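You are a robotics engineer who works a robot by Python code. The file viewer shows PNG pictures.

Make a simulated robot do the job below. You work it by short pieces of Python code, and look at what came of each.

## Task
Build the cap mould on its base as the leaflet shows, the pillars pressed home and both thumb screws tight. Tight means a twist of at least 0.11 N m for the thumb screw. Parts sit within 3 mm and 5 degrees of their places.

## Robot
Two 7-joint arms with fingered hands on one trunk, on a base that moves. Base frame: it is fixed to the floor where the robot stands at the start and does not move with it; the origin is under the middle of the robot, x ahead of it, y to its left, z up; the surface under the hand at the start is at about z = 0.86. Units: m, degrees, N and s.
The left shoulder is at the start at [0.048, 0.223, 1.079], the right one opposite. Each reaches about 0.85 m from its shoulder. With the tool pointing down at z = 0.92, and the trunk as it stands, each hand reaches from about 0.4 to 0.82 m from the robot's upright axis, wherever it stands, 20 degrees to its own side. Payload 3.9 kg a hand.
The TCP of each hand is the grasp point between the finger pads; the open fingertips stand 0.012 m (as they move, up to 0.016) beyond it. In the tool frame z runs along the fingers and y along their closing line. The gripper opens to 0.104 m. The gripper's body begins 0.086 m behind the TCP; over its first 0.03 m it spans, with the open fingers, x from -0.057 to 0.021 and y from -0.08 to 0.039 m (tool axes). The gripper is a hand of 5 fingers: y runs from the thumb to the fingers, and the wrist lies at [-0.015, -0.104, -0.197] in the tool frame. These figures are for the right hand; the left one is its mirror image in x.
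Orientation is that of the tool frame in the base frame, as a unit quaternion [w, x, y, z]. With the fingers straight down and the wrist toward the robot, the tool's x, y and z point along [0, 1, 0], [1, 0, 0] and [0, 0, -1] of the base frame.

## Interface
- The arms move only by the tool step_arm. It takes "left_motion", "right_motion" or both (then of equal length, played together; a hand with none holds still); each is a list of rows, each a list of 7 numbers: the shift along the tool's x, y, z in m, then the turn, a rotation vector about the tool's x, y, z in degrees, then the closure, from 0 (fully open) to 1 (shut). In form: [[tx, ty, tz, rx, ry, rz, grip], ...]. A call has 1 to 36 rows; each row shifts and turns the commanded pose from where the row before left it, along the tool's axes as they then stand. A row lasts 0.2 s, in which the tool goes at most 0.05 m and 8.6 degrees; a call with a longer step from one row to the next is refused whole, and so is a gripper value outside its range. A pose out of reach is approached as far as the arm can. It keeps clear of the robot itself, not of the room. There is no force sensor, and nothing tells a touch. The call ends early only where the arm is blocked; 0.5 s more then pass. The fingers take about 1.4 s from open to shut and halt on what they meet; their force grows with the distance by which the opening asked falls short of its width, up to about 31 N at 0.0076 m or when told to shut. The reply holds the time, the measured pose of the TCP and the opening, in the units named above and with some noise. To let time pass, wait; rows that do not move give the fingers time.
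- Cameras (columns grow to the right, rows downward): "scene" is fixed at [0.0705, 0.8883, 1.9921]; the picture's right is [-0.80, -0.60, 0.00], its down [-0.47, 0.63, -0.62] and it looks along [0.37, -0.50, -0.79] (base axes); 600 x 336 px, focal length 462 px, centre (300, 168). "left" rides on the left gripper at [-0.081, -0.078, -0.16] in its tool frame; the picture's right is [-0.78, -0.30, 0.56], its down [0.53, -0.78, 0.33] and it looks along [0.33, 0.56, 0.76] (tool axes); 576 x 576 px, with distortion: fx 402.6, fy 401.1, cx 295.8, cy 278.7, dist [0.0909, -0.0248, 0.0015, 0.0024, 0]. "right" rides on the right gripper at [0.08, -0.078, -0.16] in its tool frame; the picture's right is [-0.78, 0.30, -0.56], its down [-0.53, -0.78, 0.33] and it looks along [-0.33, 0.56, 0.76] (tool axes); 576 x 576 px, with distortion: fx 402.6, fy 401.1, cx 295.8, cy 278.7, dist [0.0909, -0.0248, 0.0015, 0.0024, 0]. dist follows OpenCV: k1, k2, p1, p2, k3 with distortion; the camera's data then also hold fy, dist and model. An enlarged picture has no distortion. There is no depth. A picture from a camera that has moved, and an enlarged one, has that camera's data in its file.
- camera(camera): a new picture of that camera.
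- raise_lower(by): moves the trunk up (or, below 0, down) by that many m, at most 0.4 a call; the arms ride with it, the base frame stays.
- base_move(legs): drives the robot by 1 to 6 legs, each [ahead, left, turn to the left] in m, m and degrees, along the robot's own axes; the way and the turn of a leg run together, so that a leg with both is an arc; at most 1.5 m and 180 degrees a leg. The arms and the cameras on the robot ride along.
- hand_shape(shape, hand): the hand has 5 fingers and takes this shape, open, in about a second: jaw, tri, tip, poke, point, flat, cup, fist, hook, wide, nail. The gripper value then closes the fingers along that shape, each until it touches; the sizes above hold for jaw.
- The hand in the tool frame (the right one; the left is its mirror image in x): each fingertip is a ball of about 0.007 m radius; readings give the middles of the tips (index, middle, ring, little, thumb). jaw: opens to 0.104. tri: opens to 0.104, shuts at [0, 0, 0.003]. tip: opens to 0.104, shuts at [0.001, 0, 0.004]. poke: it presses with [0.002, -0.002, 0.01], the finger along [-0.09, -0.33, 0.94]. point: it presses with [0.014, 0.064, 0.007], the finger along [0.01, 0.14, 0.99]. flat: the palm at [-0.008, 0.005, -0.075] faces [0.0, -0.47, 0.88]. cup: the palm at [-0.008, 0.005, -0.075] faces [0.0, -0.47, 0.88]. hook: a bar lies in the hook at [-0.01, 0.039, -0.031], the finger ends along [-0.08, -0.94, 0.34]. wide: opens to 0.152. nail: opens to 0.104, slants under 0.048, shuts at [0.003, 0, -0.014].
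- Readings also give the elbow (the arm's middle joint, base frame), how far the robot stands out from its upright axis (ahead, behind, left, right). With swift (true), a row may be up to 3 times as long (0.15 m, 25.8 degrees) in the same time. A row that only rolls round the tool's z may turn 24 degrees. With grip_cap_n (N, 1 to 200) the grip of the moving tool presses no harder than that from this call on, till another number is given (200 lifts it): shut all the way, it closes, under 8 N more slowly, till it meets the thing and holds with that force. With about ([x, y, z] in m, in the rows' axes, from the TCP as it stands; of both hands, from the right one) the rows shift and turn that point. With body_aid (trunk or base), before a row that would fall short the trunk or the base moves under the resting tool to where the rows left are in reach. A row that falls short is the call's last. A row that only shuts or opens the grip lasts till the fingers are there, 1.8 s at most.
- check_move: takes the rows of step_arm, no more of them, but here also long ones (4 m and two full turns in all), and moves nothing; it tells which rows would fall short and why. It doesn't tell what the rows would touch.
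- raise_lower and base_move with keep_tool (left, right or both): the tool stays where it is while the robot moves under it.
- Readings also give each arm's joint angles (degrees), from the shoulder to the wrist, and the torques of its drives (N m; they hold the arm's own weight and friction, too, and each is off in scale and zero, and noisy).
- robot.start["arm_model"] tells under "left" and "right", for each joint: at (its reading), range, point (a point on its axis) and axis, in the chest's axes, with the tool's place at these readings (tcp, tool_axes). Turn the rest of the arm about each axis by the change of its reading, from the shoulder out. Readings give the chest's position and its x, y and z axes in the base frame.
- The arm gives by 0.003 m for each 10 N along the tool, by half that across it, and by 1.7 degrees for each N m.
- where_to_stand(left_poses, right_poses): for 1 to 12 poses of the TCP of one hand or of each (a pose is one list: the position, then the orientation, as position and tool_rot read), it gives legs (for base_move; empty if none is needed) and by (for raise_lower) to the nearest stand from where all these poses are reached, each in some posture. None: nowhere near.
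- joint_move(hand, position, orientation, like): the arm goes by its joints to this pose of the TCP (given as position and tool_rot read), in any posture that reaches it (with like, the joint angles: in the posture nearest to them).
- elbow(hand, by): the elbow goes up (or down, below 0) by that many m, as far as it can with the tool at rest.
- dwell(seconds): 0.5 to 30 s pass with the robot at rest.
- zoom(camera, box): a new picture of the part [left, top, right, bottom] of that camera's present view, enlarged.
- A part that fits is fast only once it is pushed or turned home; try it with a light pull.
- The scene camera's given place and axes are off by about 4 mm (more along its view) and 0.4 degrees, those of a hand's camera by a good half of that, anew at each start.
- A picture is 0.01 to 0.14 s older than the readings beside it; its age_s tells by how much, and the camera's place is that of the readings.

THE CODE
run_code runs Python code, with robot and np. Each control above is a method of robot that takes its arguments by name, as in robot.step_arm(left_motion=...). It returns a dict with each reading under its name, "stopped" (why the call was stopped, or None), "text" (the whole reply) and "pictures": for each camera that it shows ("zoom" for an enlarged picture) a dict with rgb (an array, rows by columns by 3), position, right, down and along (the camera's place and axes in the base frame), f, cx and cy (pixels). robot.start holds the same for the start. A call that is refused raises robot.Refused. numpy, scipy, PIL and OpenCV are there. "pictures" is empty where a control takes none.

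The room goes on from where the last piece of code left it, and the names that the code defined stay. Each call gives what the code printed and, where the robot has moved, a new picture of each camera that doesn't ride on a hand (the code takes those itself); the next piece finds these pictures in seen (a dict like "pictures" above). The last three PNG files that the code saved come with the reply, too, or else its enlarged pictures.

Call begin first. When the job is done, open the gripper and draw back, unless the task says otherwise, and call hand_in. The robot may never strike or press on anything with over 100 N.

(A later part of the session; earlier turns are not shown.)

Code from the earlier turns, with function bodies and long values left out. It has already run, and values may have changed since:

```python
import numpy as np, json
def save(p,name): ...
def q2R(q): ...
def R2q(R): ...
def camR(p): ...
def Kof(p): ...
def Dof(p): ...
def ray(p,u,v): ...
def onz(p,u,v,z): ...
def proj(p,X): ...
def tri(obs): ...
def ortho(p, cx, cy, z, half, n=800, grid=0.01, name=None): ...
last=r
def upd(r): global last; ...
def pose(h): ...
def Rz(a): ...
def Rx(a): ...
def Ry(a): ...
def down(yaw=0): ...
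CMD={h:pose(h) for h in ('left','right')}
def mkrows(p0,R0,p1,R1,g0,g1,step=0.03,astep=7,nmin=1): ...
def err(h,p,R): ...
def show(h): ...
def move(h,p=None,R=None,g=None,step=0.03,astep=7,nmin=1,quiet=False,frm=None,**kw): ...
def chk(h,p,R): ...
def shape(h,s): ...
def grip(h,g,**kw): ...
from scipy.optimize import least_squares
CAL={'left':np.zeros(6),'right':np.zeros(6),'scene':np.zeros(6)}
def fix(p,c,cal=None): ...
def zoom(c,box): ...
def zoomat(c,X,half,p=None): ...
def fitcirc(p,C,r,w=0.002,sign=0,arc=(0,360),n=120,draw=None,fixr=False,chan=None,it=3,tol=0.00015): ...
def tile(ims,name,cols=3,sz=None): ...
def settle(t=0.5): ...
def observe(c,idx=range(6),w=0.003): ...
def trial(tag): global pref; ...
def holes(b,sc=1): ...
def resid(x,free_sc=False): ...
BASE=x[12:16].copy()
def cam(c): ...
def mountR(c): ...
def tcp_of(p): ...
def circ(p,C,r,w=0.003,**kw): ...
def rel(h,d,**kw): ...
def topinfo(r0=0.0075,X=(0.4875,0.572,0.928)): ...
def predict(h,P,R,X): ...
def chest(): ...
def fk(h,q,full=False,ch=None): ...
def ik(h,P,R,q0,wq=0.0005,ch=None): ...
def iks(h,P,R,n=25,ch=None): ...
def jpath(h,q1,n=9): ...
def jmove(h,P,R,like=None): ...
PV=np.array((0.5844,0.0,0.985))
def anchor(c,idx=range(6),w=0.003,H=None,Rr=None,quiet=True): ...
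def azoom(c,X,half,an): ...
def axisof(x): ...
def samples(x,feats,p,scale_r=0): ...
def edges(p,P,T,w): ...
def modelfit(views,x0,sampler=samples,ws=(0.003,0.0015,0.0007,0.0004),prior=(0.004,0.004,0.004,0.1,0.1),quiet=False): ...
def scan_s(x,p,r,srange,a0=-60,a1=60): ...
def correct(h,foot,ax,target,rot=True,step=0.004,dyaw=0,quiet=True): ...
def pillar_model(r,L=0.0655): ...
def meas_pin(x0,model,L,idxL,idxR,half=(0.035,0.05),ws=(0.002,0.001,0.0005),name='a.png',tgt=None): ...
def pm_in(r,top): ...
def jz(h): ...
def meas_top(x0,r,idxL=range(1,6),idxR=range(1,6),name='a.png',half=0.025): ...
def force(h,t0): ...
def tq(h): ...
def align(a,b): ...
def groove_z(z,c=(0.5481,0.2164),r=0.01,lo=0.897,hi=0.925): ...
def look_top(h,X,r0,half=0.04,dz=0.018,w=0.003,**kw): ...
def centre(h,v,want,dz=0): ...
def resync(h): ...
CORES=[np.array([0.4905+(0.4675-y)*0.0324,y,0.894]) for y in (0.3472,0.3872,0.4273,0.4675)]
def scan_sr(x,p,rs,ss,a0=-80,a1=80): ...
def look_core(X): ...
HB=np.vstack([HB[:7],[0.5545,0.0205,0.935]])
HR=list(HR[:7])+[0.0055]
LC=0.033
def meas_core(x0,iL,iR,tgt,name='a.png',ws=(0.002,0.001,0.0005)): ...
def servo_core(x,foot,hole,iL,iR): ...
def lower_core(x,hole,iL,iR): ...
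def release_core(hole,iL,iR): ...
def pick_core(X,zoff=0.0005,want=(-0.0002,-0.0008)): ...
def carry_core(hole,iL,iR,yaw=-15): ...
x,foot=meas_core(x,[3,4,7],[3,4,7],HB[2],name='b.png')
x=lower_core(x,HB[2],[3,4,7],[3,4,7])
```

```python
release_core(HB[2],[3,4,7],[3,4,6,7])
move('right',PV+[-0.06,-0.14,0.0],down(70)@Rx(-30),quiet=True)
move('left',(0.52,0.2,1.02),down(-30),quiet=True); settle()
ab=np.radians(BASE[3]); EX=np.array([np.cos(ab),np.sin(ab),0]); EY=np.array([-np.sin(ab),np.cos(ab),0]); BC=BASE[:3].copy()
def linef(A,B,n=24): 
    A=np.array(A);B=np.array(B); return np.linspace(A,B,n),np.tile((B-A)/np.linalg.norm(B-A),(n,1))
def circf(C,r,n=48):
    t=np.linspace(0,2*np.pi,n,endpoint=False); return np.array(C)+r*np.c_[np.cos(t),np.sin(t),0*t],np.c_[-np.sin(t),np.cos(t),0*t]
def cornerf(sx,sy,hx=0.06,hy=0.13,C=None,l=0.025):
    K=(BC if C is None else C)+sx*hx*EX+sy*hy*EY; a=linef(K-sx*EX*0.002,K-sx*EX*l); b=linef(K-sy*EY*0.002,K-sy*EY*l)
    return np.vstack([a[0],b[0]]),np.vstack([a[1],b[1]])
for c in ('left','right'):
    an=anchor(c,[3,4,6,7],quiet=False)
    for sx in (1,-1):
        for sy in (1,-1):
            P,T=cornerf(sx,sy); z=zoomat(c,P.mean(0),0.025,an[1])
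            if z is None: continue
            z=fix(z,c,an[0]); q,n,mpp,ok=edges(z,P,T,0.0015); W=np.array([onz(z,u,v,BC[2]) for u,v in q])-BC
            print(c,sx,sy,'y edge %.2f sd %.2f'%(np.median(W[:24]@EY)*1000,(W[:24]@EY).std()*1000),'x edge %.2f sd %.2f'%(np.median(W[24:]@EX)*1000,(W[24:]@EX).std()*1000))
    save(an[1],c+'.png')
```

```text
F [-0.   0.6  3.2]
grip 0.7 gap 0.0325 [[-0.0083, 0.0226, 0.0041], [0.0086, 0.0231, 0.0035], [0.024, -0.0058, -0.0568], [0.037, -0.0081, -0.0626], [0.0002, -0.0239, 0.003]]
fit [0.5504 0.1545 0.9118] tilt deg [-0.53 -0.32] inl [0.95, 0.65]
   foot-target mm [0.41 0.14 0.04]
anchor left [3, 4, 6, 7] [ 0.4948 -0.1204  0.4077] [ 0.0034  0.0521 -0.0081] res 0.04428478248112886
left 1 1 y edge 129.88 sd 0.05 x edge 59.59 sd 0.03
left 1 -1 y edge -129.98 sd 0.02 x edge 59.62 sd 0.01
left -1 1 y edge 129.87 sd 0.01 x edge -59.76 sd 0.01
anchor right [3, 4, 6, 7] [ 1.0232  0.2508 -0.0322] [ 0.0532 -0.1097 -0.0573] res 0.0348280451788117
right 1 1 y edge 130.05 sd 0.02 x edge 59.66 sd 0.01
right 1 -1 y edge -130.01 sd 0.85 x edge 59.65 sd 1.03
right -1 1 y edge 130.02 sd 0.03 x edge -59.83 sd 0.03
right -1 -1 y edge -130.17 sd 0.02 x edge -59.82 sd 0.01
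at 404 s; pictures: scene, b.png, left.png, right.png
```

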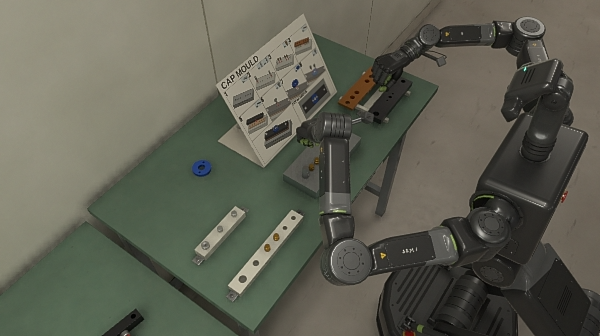

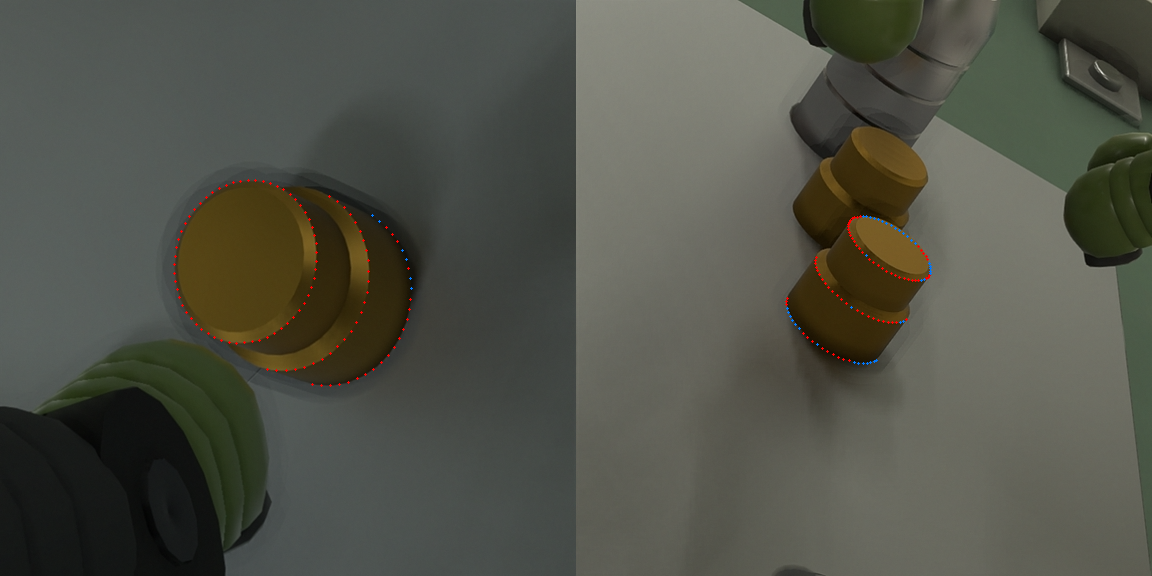

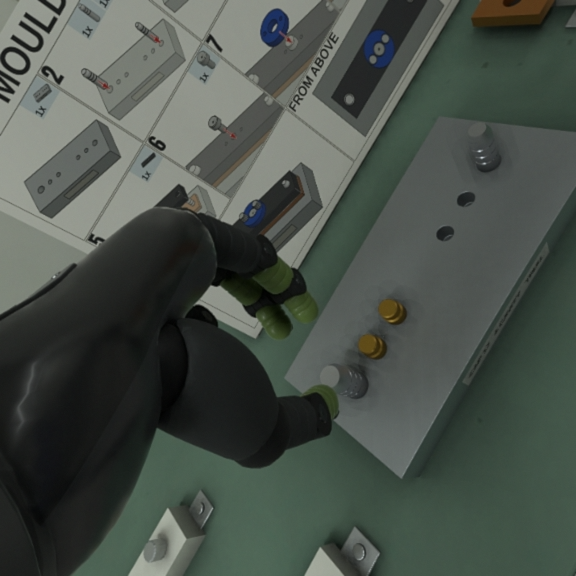

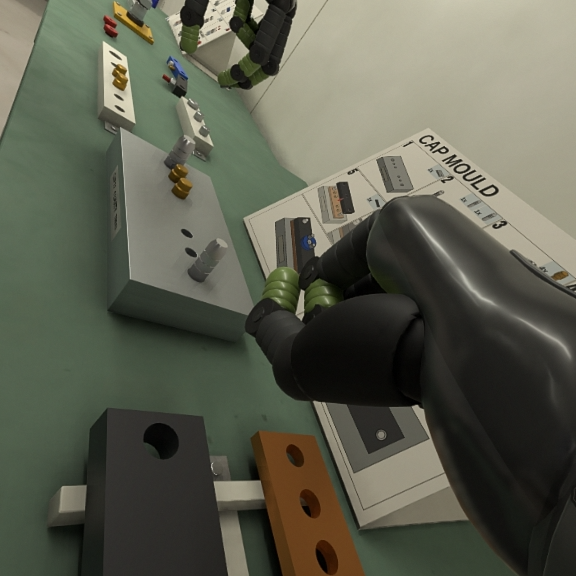

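```python
def basecorner(sx,sy): return cornerf(sx,sy,hx=0.05962 if sx>0 else 0.0598)
def anchor(c,idx=(6,7),w=0.003,quiet=True,corners=True):
    p=cam(c); obs=[]; lines=[]
    for i in idx:
        z=zoomat(c,HB[i],0.02,p)
        if z is None: continue
        C,r,inl=fitcirc(z,HB[i],HR[i],w,tol=0.0002)
        if inl>0.75 and abs(r-HR[i])<0.0003: obs.append((i,z,proj(z,C)[0]))
    cz=[]
    if corners:
        for sx in (1,-1):
            for sy in (1,-1):
                P,T=basecorner(sx,sy); z=zoomat(c,P.mean(0),0.025,p)
                if z is not None: cz.append((sx,sy,z,P,T))
    def f(v):
        res=[]
        for i,z,uv in obs:
            q=fix(z,c,CAL[c]+v); d=(HB[i]-q['position'])@q['along']; res+=list((proj(q,HB[i])[0]-uv)*d/q['f']/0.00005)
        for tag,z,P,uv,n,mpp in lines:
            q=fix(z,c,CAL[c]+v); res+=list(((proj(q,P)-uv)*n).sum(1)*mpp/0.0001)
        return np.r_[res,v/np.array([.0007]*3+[.001]*3)]
    v=np.zeros(6)
    if obs: v=least_squares(f,v,x_scale=1e-3,loss='soft_l1',f_scale=2).x
    for sx,sy,z,P,T in cz:
        q=fix(z,c,CAL[c]+v); uv,n,mpp,ok=edges(q,P,T,0.0008 if obs else 0.0025); e=((proj(q,P)-uv)*n).sum(1)*mpp
        for k in (slice(0,24),slice(24,48)):
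            if ok[k].all() and e[k].std()<0.00005: 
                j=np.arange(48)[k][[3,20]]; lines.append(((sx,sy,k.start),z,P[j],uv[j],n[j],mpp[j]))
    s=least_squares(f,v,x_scale=1e-3,loss='soft_l1',f_scale=1.5)
    if not quiet: print('anchor',c,[o[0] for o in obs],len(lines),'lines',(s.x[:3]*1000).round(2),np.degrees(s.x[3:]).round(2),'res',np.abs(s.fun[:-6]).max(initial=0).round(1))
    return CAL[c]+s.x,p
anchor('left',[3,4,6,7],quiet=False); anchor('right',[3,4,6,7],quiet=False); anchor('left',[],quiet=False); anchor('right',[],quiet=False)
pick_core(CORES[2])
```

```text
anchor left [3, 4, 6, 7] 5 lines [ 0.55 -0.22  0.26] [-0.02  0.04 -0.  ] res 0.8
anchor right [3, 4, 6, 7] 6 lines [1.05 0.17 0.05] [ 0.04 -0.12 -0.05] res 1.2
anchor left [] 5 lines [ 0.55 -0.07  0.16] [0.01 0.03 0.  ] res 0.3
anchor right [] 6 lines [0.82 0.14 0.15] [ 0.04 -0.09 -0.06] res 0.5
core [0.4916 0.4274 0.8948] inl 0.91 tool [ 0.44  2.23 30.57] tcp [0.4894 0.4278 0.9254] read [0.4903 0.4265 0.926 ]
core [0.4922 0.4276 0.8948] inl 0.89 tool [-0.67 -1.14 11.72] tcp [0.4936 0.4278 0.9065] read [0.4938 0.427  0.9083]
core [0.4923 0.4263 0.8948] inl 0.90 tool [ 0.2  -1.35  0.79] tcp [0.4935 0.4257 0.8956] read [0.4929 0.4255 0.8973]
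grip 1.0 gap 0.0086 [[-0.0084, 0.007, 0.0037], [0.0069, 0.0068, 0.0037], [0.0248, -0.0068, -0.0554], [0.0365, -0.0072, -0.0626], [-0.0001, -0.0163, 0.0022]]
core [0.4929 0.427  0.8948] inl 0.70 tool [ 1.12 -1.11  0.92] tcp [0.4936 0.4256 0.8957] read [0.4929 0.4254 0.8974]
core [0.4907 0.4288 0.9158] inl 0.59 tool [ 1.18 -1.35  1.2 ] tcp [0.4916 0.4272 0.917 ] read [0.4941 0.4271 0.919 ]
[[-0.0095, 0.0063, 0.0032], [0.0094, 0.0086, 0.0034], [0.0259, -0.0057, -0.0618], [0.0358, -0.0069, -0.068], [0.0006, -0.0152, 0.0031]]
at 415 s; pictures: scene, c.png
```

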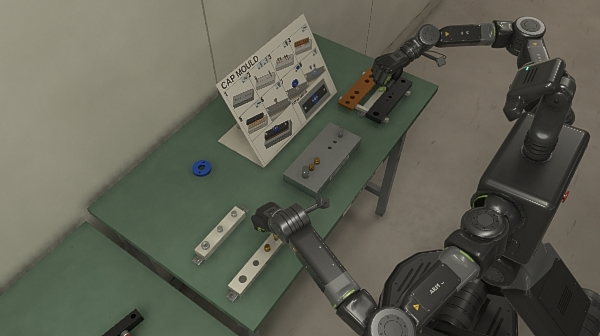

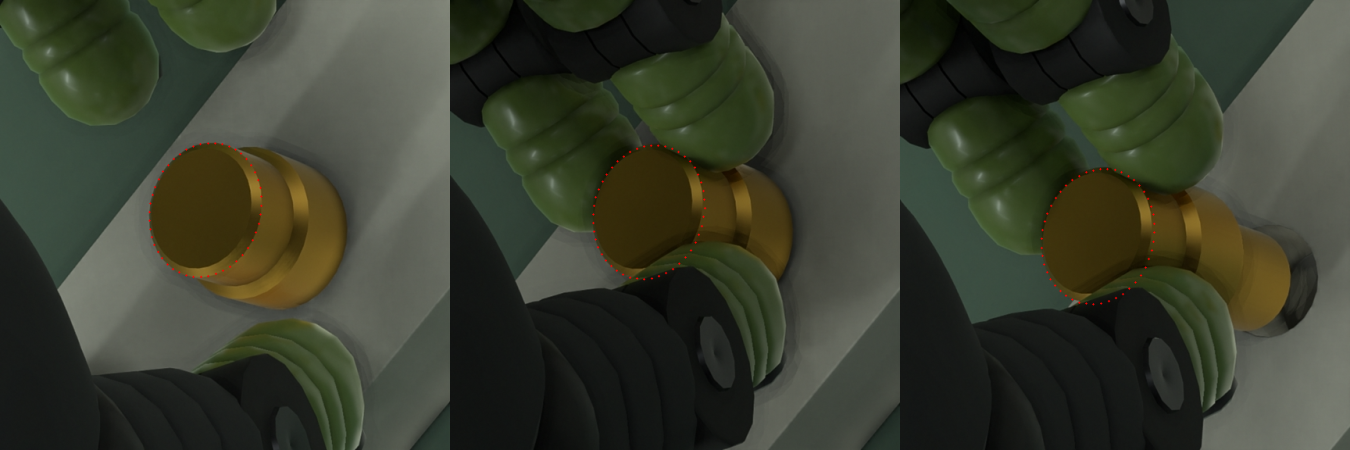

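```python
x,foot=carry_core(HB[3],[4,6,7],[4,6,7],yaw=-20)
x,foot=servo_core(x,foot,HB[3],[4,7],[4,6,7])
```

```text
anchor left [4, 6, 7] 6 lines [-1.13 -0.53  1.15] [ 0.05 -0.   -0.08] res 1.3
anchor right [4, 6, 7] 4 lines [ 1.15  0.09 -0.04] [ 0.03 -0.14 -0.04] res 1.5
fit [0.5518 0.0835 0.9444] tilt deg [ 2.92 -0.3 ] inl [0.68, 0.49]
   foot-target mm [-2.33  1.21 16.69]
fit [0.5529 0.0828 0.9363] tilt deg [ 0.21 -0.17] inl [0.69, 0.63]
   foot-target mm [0.33 0.4  8.55]
fit [0.5521 0.0818 0.931 ] tilt deg [ 0.42 -0.46] inl [0.71, 0.45]
   foot-target mm [-0.61 -0.38  3.28]
fit [0.5522 0.0825 0.9294] tilt deg [-0.81 -1.43] inl [0.65, 0.48]
   foot-target mm [0.26 0.82 1.67]
fit [0.5526 0.083  0.9301] tilt deg [ 1.47 -0.68] inl [0.71, 0.46]
   foot-target mm [-0.67  0.87  2.33]
at 428 s; pictures: scene, b.png, a.png
```

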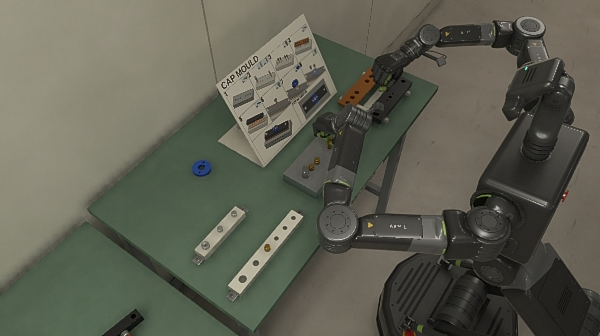

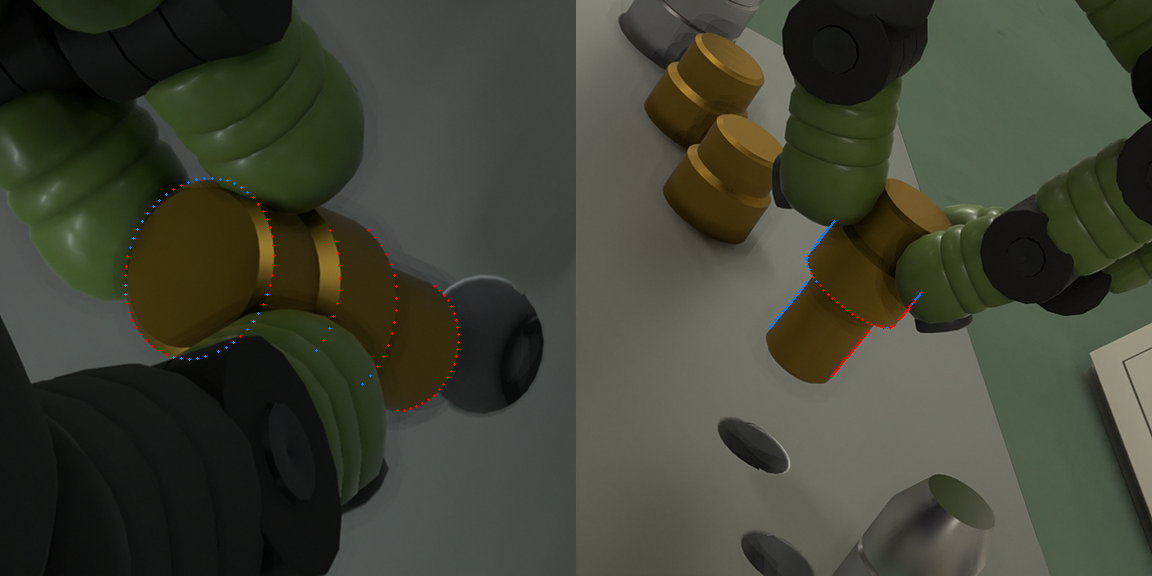

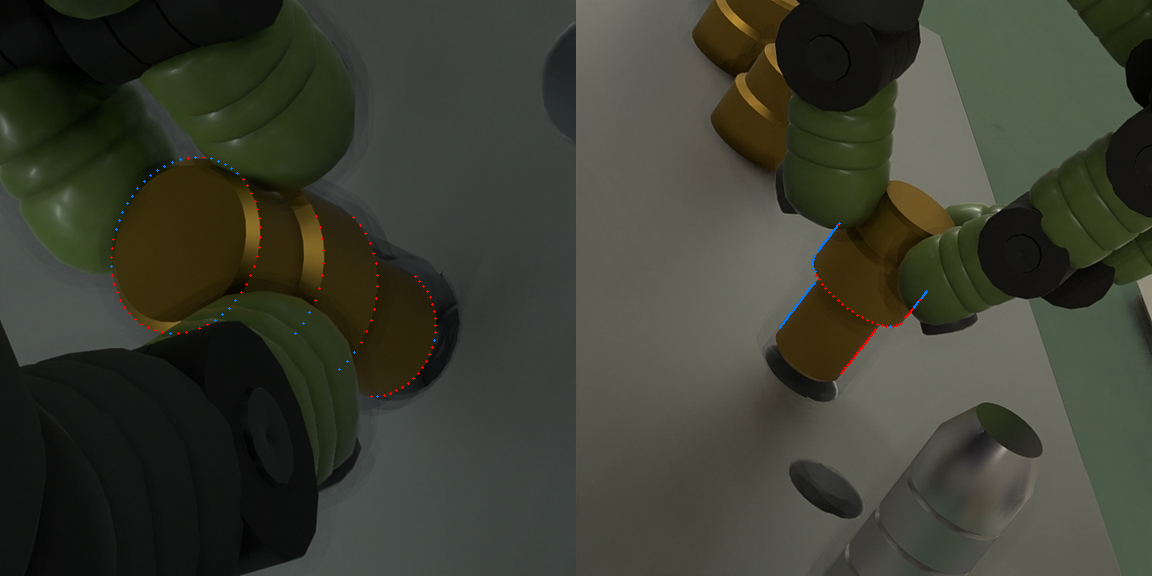

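```python
def nudge_core(x,foot,hole,iL,iR,n=3):
    for k in range(n):
        o=(foot-hole)[:2]
        if np.linalg.norm(o)<0.0005: break
        d=np.r_[-o*0.7,0]; rel('left',d,quiet=True); settle(); x0=x.copy(); x0[:3]+=d
        x,foot=meas_core(x0,iL,iR,hole,name='b.png')
    return x,foot
x,foot=nudge_core(x,foot,HB[3],[4,7],[4,6,7])
if np.linalg.norm((foot-HB[3])[:2])<0.0008: x=lower_core(x,HB[3],[4,7],[4,6,7])
```

```text
fit [0.5529 0.0829 0.9298] tilt deg [ 1.08 -0.59] inl [0.65, 0.49]
   foot-target mm [-0.14  0.73  2.02]
fit [0.5531 0.0814 0.9293] tilt deg [ 0.63 -0.53] inl [0.64, 0.49]
   foot-target mm [ 0.3  -0.77  1.55]
fit [0.5531 0.0814 0.9293] tilt deg [ 0.61 -0.53] inl [0.64, 0.49]
   foot-target mm [ 0.31 -0.76  1.59]
at 431 s; pictures: scene, b.png
```

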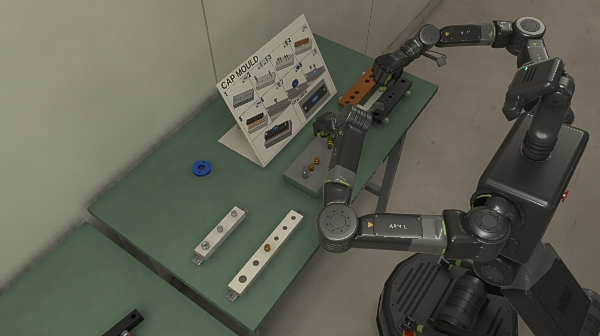

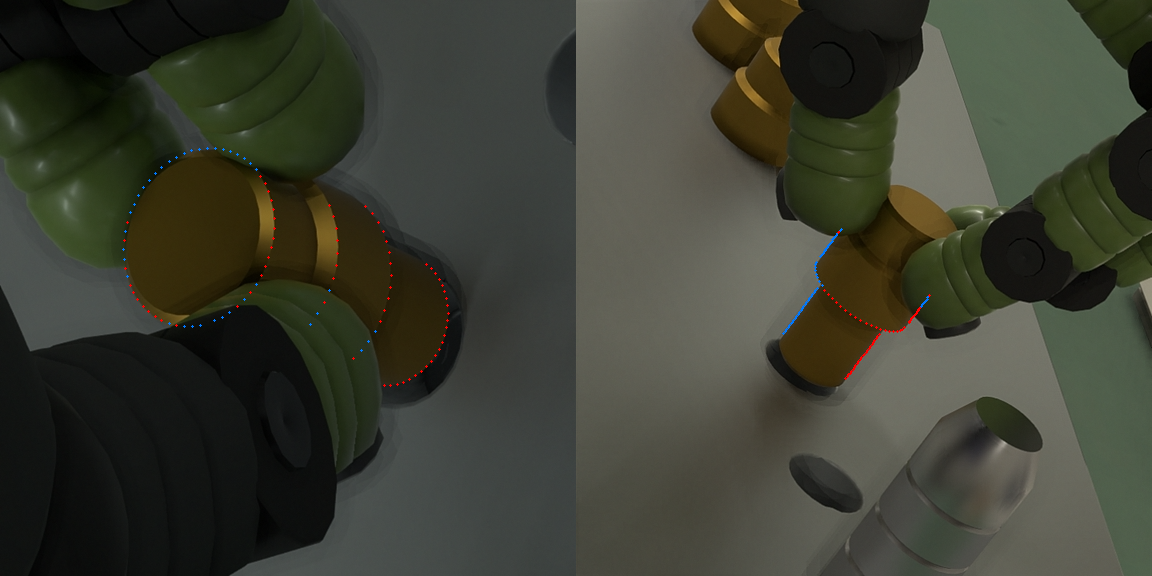

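```python
x=lower_core(x,HB[3],[4,7],[4,6,7])
```

```text
fit [0.5531 0.0819 0.9247] tilt deg [ 0.66 -0.94] inl [0.61, 0.68]
   foot-target mm [ 0.46 -0.33 12.97]
   F [ 1.  -0.3 -0.2]
fit [0.5531 0.0817 0.9182] tilt deg [ 1.18 -1.34] inl [0.64, 0.57]
   foot-target mm [ 0.3  -0.38  6.49]
   F [ 0.7  0.2 -0.3]
fit [0.5529 0.0822 0.9121] tilt deg [ 0.45 -0.58] inl [0.62, 0.52]
   foot-target mm [ 0.34 -0.1   0.38]
   F [ 0.2 -0.1  0.4]
at 436 s; pictures: scene, a.png
```

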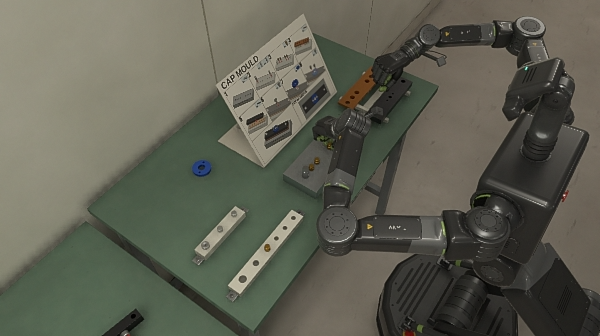

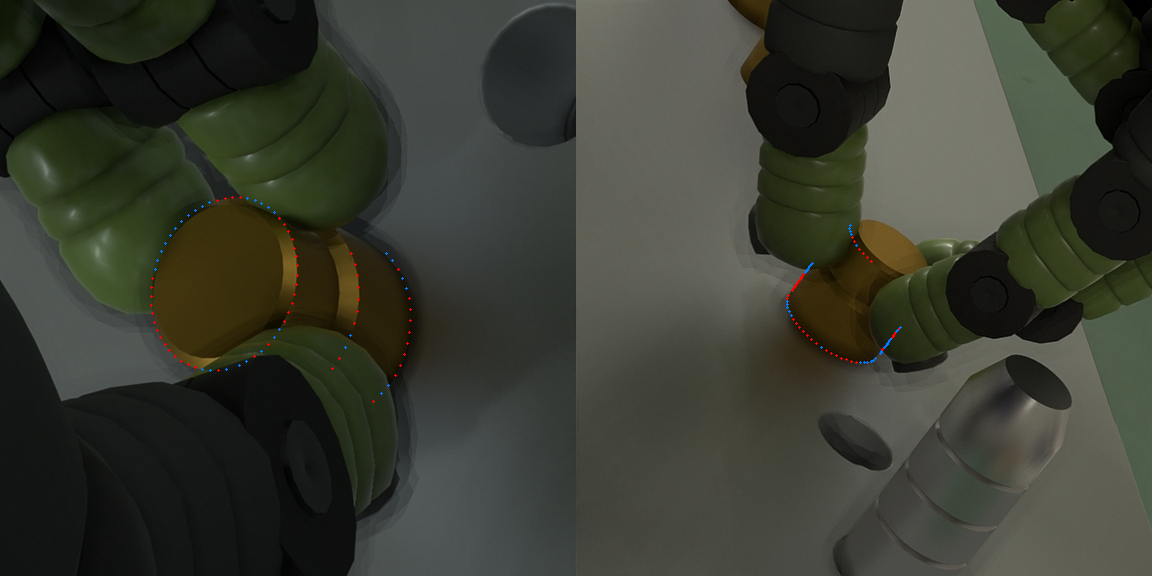

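```python
release_core(HB[3],[4,7],[4,6,7])
pick_core(CORES[3])
```

```text
F [-0.1  0.9  3.2]
grip 0.7 gap 0.0307 [[-0.0091, 0.0228, 0.0031], [0.0091, 0.023, 0.0038], [0.0254, -0.008, -0.0558], [0.0365, -0.0085, -0.063], [-0.0003, -0.0231, 0.0033]]
fit [0.5526 0.0823 0.9119] tilt deg [-0.42 -0.35] inl [0.89, 0.62]
   foot-target mm [ 0.29 -0.06  0.12]
core [0.4916 0.4669 0.8948] inl 0.95 tool [ 0.67  2.17 30.53] tcp [0.4892 0.467  0.9253] read [0.4889 0.4667 0.9266]
core [0.4909 0.4667 0.8948] inl 0.92 tool [-0.7  -1.46 11.8 ] tcp [0.4925 0.4669 0.9066] read [0.4922 0.4672 0.9088]
core [0.4931 0.4679 0.8948] inl 0.88 tool [-0.03  0.25  2.04] tcp [0.4928 0.468  0.8968] read [0.491  0.4663 0.8972]
core [0.4914 0.4664 0.8948] inl 0.88 tool [-0.25 -1.55  0.09] tcp [0.493  0.4661 0.8949] read [0.4917 0.4667 0.896 ]
grip 1.0 gap 0.0086 [[-0.0093, 0.0081, 0.0047], [0.0075, 0.0072, 0.0041], [0.0248, -0.0072, -0.0566], [0.0361, -0.0079, -0.0626], [-0.0003, -0.0156, 0.0032]]
core [0.4911 0.4657 0.8948] inl 0.73 tool [-1.04 -1.6   0.71] tcp [0.493  0.4661 0.8955] read [0.4917 0.4669 0.8971]
core [0.49   0.4659 0.9158] inl 0.58 tool [-1.96 -2.06 -0.18] tcp [0.4926 0.467  0.9156] read [0.4931 0.4671 0.9171]
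[[-0.0094, 0.0083, 0.0038], [0.0088, 0.0046, 0.0044], [0.0251, -0.0043, -0.0649], [0.0371, -0.0057, -0.0698], [-0.0001, -0.015, 0.0019]]
at 457 s; pictures: scene, b.png, c.png
```

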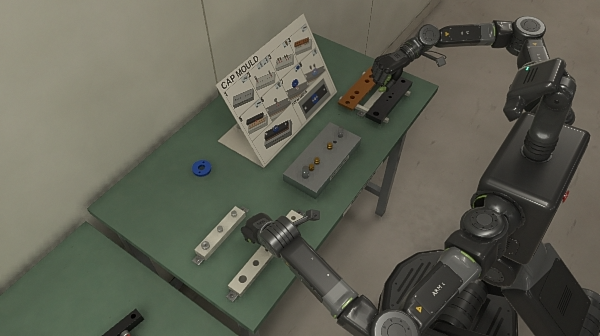

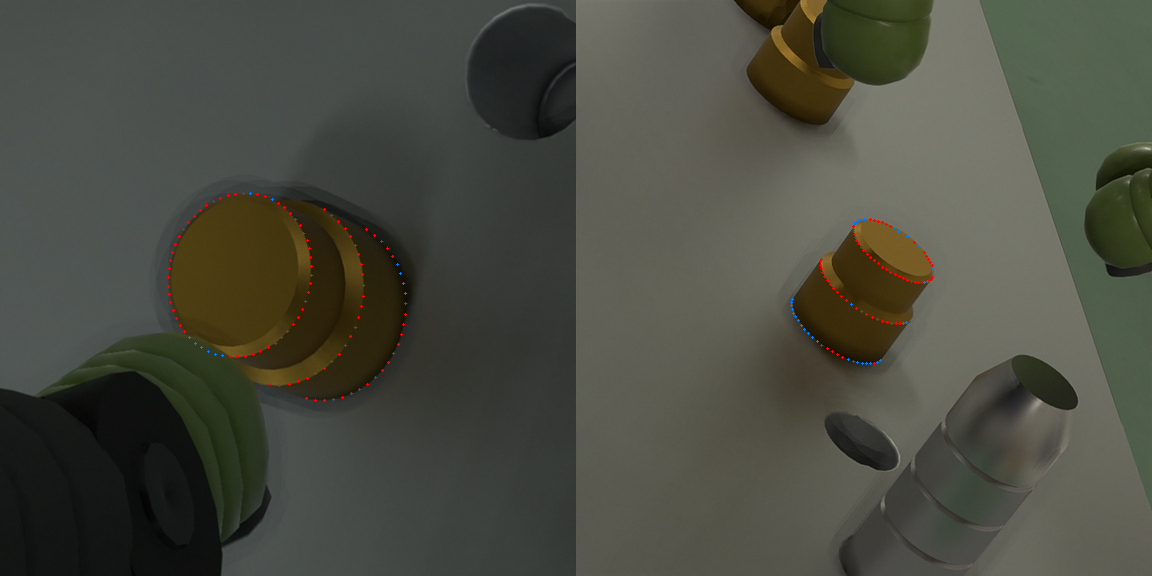

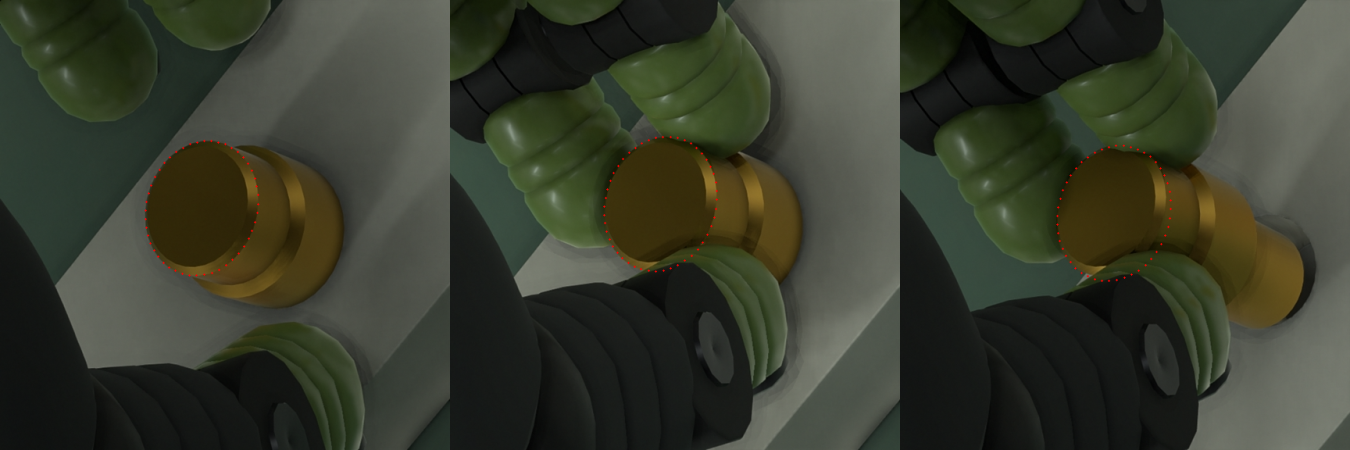

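```python
hole=HB[4]
move('left',np.r_[CMD['left'][0][:2],0.985],step=0.012,quiet=True)
move('left',np.r_[hole[:2]+[0.002,0.001],0.985],down(-15),step=0.02,quiet=True)
move('left',np.r_[hole[:2]+[0.002,0.001],0.948],step=0.01); settle()
aL=anchor('left',[4,7],quiet=False); t,R=tcp_of(aL[1]); t=t+(fix(aL[1],'left',aL[0])['position']-aL[1]['position'])
x,foot=meas_core(np.r_[t+R@[-0.0012,-0.0015,0.0005],0.02,0.0],[4,7],[6,7],hole,ws=(0.003,0.002,0.001,0.0005),name='b.png')
```

```text
left p [0.5542 0.0534 0.95  ] err mm [-1.2 -0.1  2. ] deg [-0.07  0.09  0.46] gap 0.0051 J [94.3, 29.2, -74.1, 100.5, 59.7, -83.1, 54.3]
anchor left [4, 7] 4 lines [-0.62 -0.52  0.12] [-0.02  0.04 -0.01] res 0.9
fit [0.554  0.0527 0.949 ] tilt deg [5.03 0.07] inl [0.74, 0.69]
   foot-target mm [-2.28  0.2  21.36]
at 466 s; pictures: scene, b.png
```

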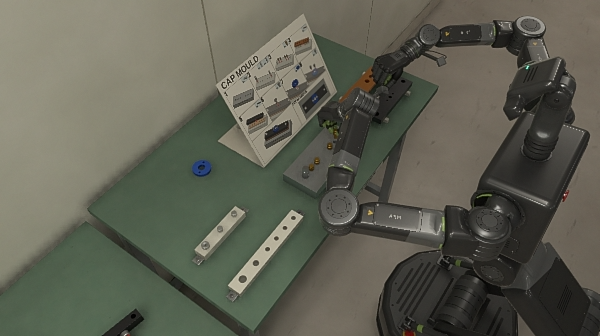

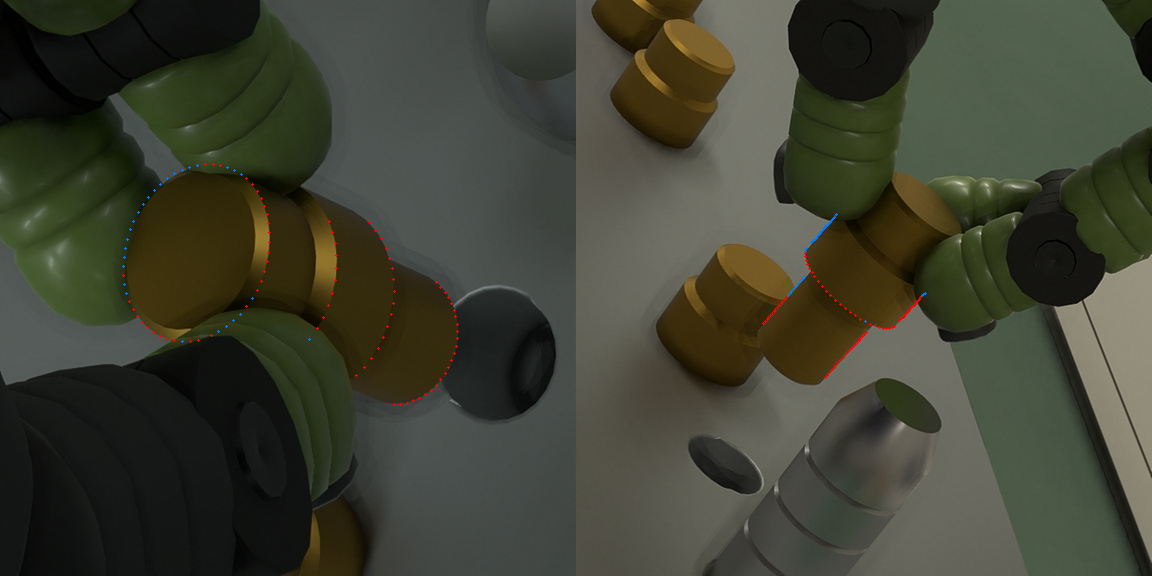

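```python
def servo_core(x,foot,hole,iL,iR):
    for k,hgt in enumerate((0.011,0.007,0.004,0.002)):
        tgt=hole+[0,0,hgt]; tl=np.degrees(np.linalg.norm(x[3:]))
        if k>=1: tgt[:2]=foot[:2]+(hole-foot)[:2]*0.6
        correct('left',foot,axisof(x),tgt,rot=(tl>1.0 and k<2))
        x,foot=meas_core(np.r_[tgt+[0,0,LC],0,0],iL,iR,hole,name='b.png')
    return x,foot
x,foot=servo_core(x,foot,hole,[7],[6,7])
if np.linalg.norm((foot-hole)[:2])<0.0009: x=lower_core(x,hole,[7],[6,7])
```

```text
fit [0.554  0.0527 0.9385] tilt deg [ 0.11 -0.2 ] inl [0.77, 0.74]
   foot-target mm [ 0.5   0.35 10.73]
fit [0.5534 0.0529 0.9345] tilt deg [ 0.45 -0.52] inl [0.76, 0.85]
   foot-target mm [-0.33  0.72  6.75]
fit [0.5537 0.0522 0.9315] tilt deg [ 0.56 -0.57] inl [0.73, 0.77]
   foot-target mm [-0.  -0.   3.7]
fit [0.5538 0.0526 0.93  ] tilt deg [-0.85  0.05] inl [0.8, 0.69]
   foot-target mm [0.91 0.03 2.22]
at 471 s; pictures: scene, b.png
```

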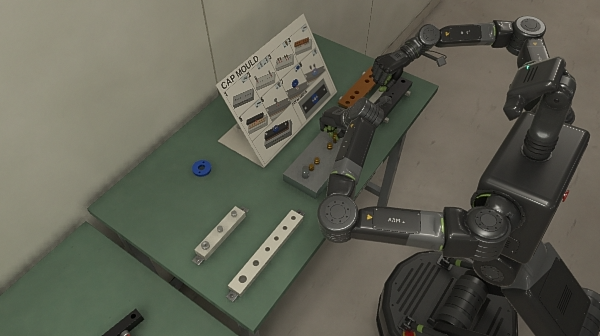

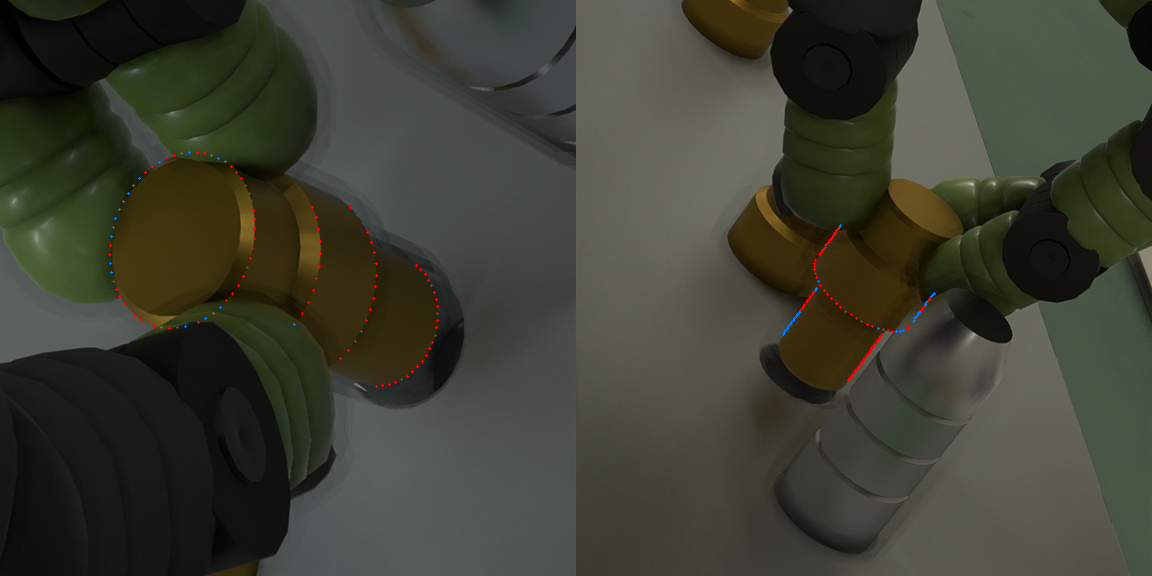

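```python
rel('left',(-0.0005,0,-0.0005),quiet=True); x[2]-=0.0005
x=lower_core(x,hole,[7],[6,7])
```

```text
fit [0.5541 0.0523 0.9231] tilt deg [ 5.01 -1.59] inl [0.34, 0.28]
   foot-target mm [-0.79  0.23 11.45]
   F [ 0.3  1.2 -0.8]
fit [0.5538 0.0519 0.918 ] tilt deg [6.85 0.35] inl [0.42, 0.48]
   foot-target mm [-1.65 -0.71  6.37]
   F [ 0.4  1.  -1.1]
fit [0.5543 0.0521 0.9121] tilt deg [ 6.56 -0.89] inl [0.41, 0.4]
   foot-target mm [-1.09 -0.12  0.41]
   F [-0.9  1.8  0.5]
at 476 s; pictures: scene, a.png
```

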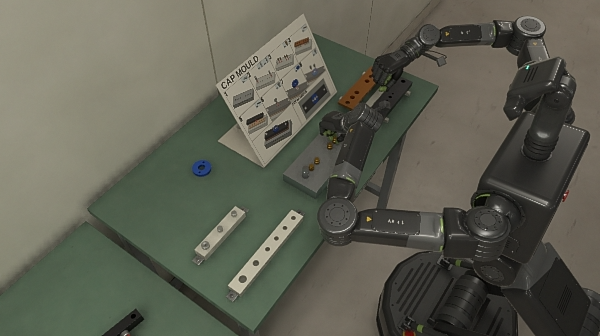

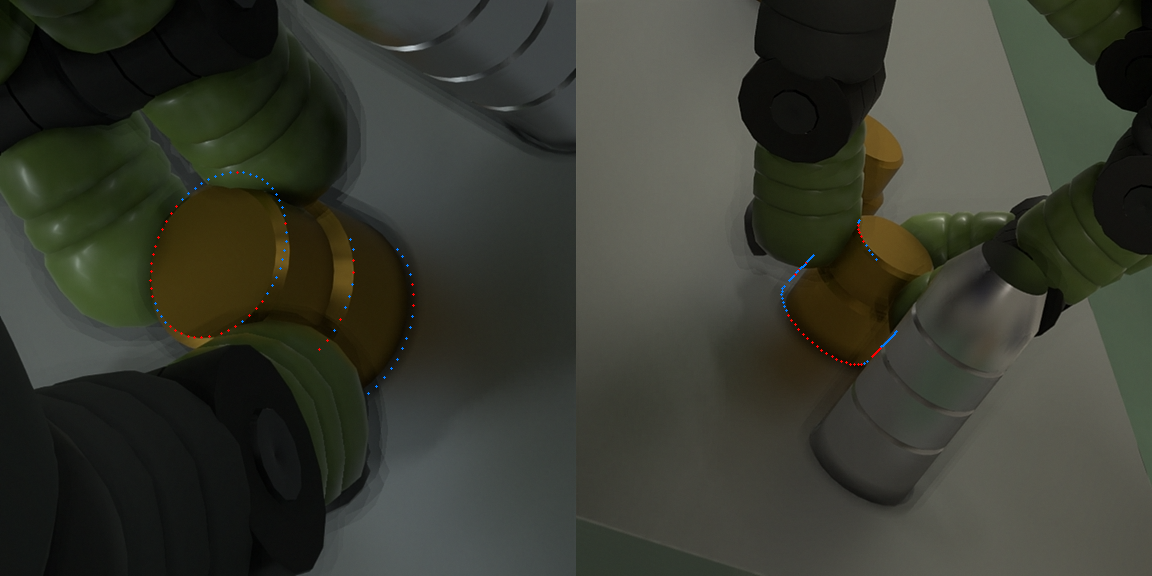

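```python
release_core(hole,[7],[6,7])
move('left',(0.54,0.18,1.0),down(-35),quiet=True); settle()
def check_cores():
    full=[('circ',0,0.0073,0,360),('circ',-0.008,0.0085,-80,80),('circ',-0.017,0.0085,-80,80)]
    aL=anchor('left',[6,7],quiet=False); aR=anchor('right',[6,7],quiet=False); ims=[]
    for i in range(1,5):
        X=HB[i]+[0,0,0.017]; zL=azoom('left',X-[0,0,.008],0.02,aL); zR=azoom('right',X-[0,0,.008],0.02,aR)
        x,im=modelfit([(zL,full),(zR,full)],np.r_[X,0,0],ws=(0.001,0.0005),prior=(0.002,0.002,0.002,0.01,0.01),quiet=True); print(i,((x[:3]-X)*1000).round(2),np.degrees(x[3:]).round(1)); ims+=im
    tile(ims,'c.png',4,350)
check_cores()
```

```text
F [-2.2  0.9  4.3]
grip 0.7 gap 0.0312 [[-0.0087, 0.0221, 0.0035], [0.0092, 0.0227, 0.0036], [0.0247, -0.0071, -0.0566], [0.0361, -0.0084, -0.0616], [0.0001, -0.0235, 0.0038]]
fit [0.5535 0.0521 0.9119] tilt deg [-0.5  -0.29] inl [0.94, 0.71]
   foot-target mm [ 0.2  -0.32  0.13]
anchor left [7] 4 lines [-0.79 -0.4   0.43] [-0.01  0.01 -0.01] res 0.5
anchor right [6, 7] 6 lines [0.96 0.26 0.12] [ 0.05 -0.12 -0.05] res 1.1
1 [-0.14  0.4  -0.04] [-0.5 -0.1]
2 [ 0.31  0.18 -0.07] [-0.5 -0. ]
3 [ 0.28 -0.02 -0.1 ] [-0.4  0.4]
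4 [ 0.18 -0.3  -0.03] [-0.5 -0.2]
at 485 s; pictures: scene, b.png, c.png
```

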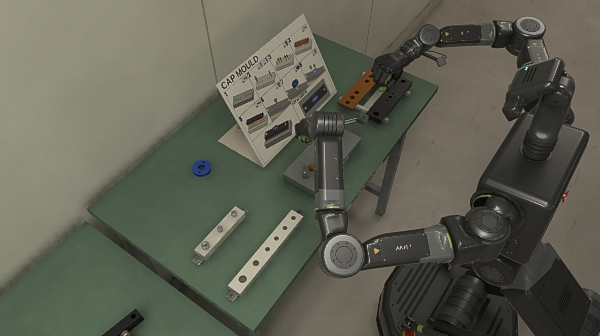

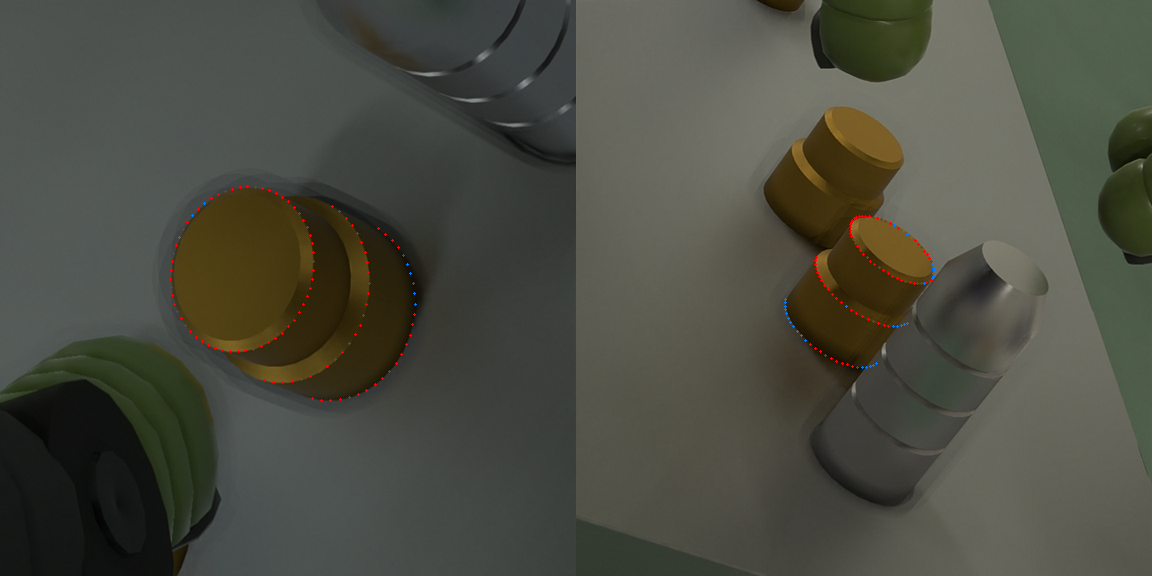

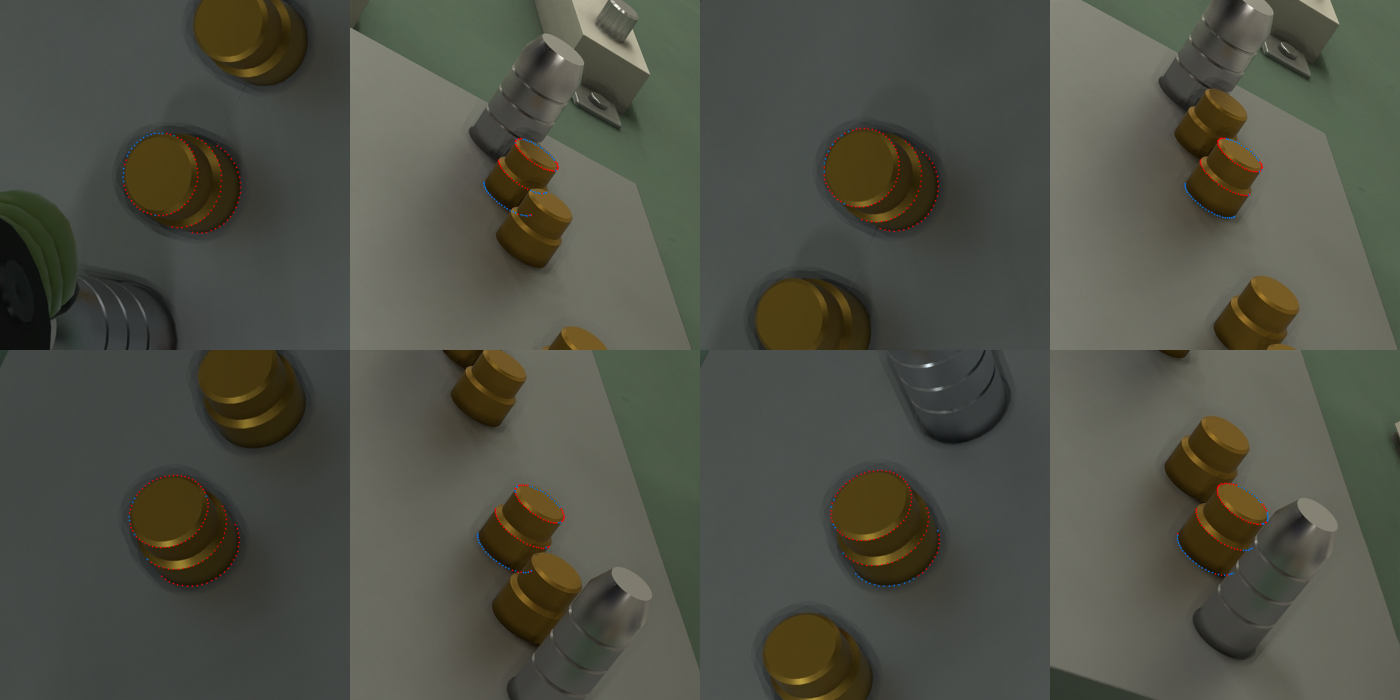

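```python
shape('left','poke'); grip('left',1.0,grip_cap_n=200); settle()
Rq=down(-20)@align([0.05,-0.27,0.96],[0,0,1]); tip=np.array(last['left_fingertips'][0])
for i in range(1,5):
    P=HB[i]+[0,0,0.018+0.008]-Rq@tip
    move('left',P+[0,0,0.045],Rq,step=0.02,quiet=True); settle()
    if i==1: resync('left')
    move('left',P+[0,0,0.004],step=0.01,quiet=True); settle(); t0=tq('left')
    rel('left',(0,0,-0.015),step=0.002,quiet=True); settle(); print(i,force('left',t0).round(1),jz('left')+Rq@np.array(last['left_fingertips'][0])-HB[i])
    move('left',P+[0,0,0.045],step=0.01,quiet=True)
move('left',(0.54,0.18,1.0),down(-35),quiet=True); settle(); check_cores()
```

```text
poke [[-0.0023, 0.0026, 0.0038], [0.0085, -0.0026, -0.0419], [0.0248, -0.0068, -0.0498], [0.0392, -0.0085, -0.0561], [-0.0109, -0.0019, -0.0372]] 0.0
grip 1.0 gap 0.0 [[-0.002, 0.0007, 0.0029], [0.0089, -0.0043, -0.0471], [0.0252, -0.0068, -0.0547], [0.0368, -0.0096, -0.0624], [-0.0074, -0.0028, -0.041]]
resync [0.9 1.4 1.8]
1 [ 1.8 -1.2 13.9] [-0.     -0.0029  0.0253]
2 [ 1.5  0.1 14.6] [-0.0008 -0.0029  0.0258]
3 [ 1.6  0.6 11.7] [ 0.0015 -0.0047  0.0252]
4 [ 2.7 -1.3 11.7] [ 0.0004 -0.0038  0.0242]
anchor left [6, 7] 4 lines [0.02 0.57 0.07] [-0.01 -0.   -0.05] res 1.2
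anchor right [6, 7] 6 lines [ 1.04  0.17 -0.06] [ 0.04 -0.12 -0.06] res 0.9
1 [-0.02  0.28  0.03] [-0.6 -0.2]
2 [ 0.35 -0.11  0.  ] [-0.6 -0.1]
3 [-0.24  0.02 -0.04] [-0.5  0.2]
4 [-0.26 -0.25  0.01] [-0.4 -0.5]
at 522 s; pictures: scene, c.png
```

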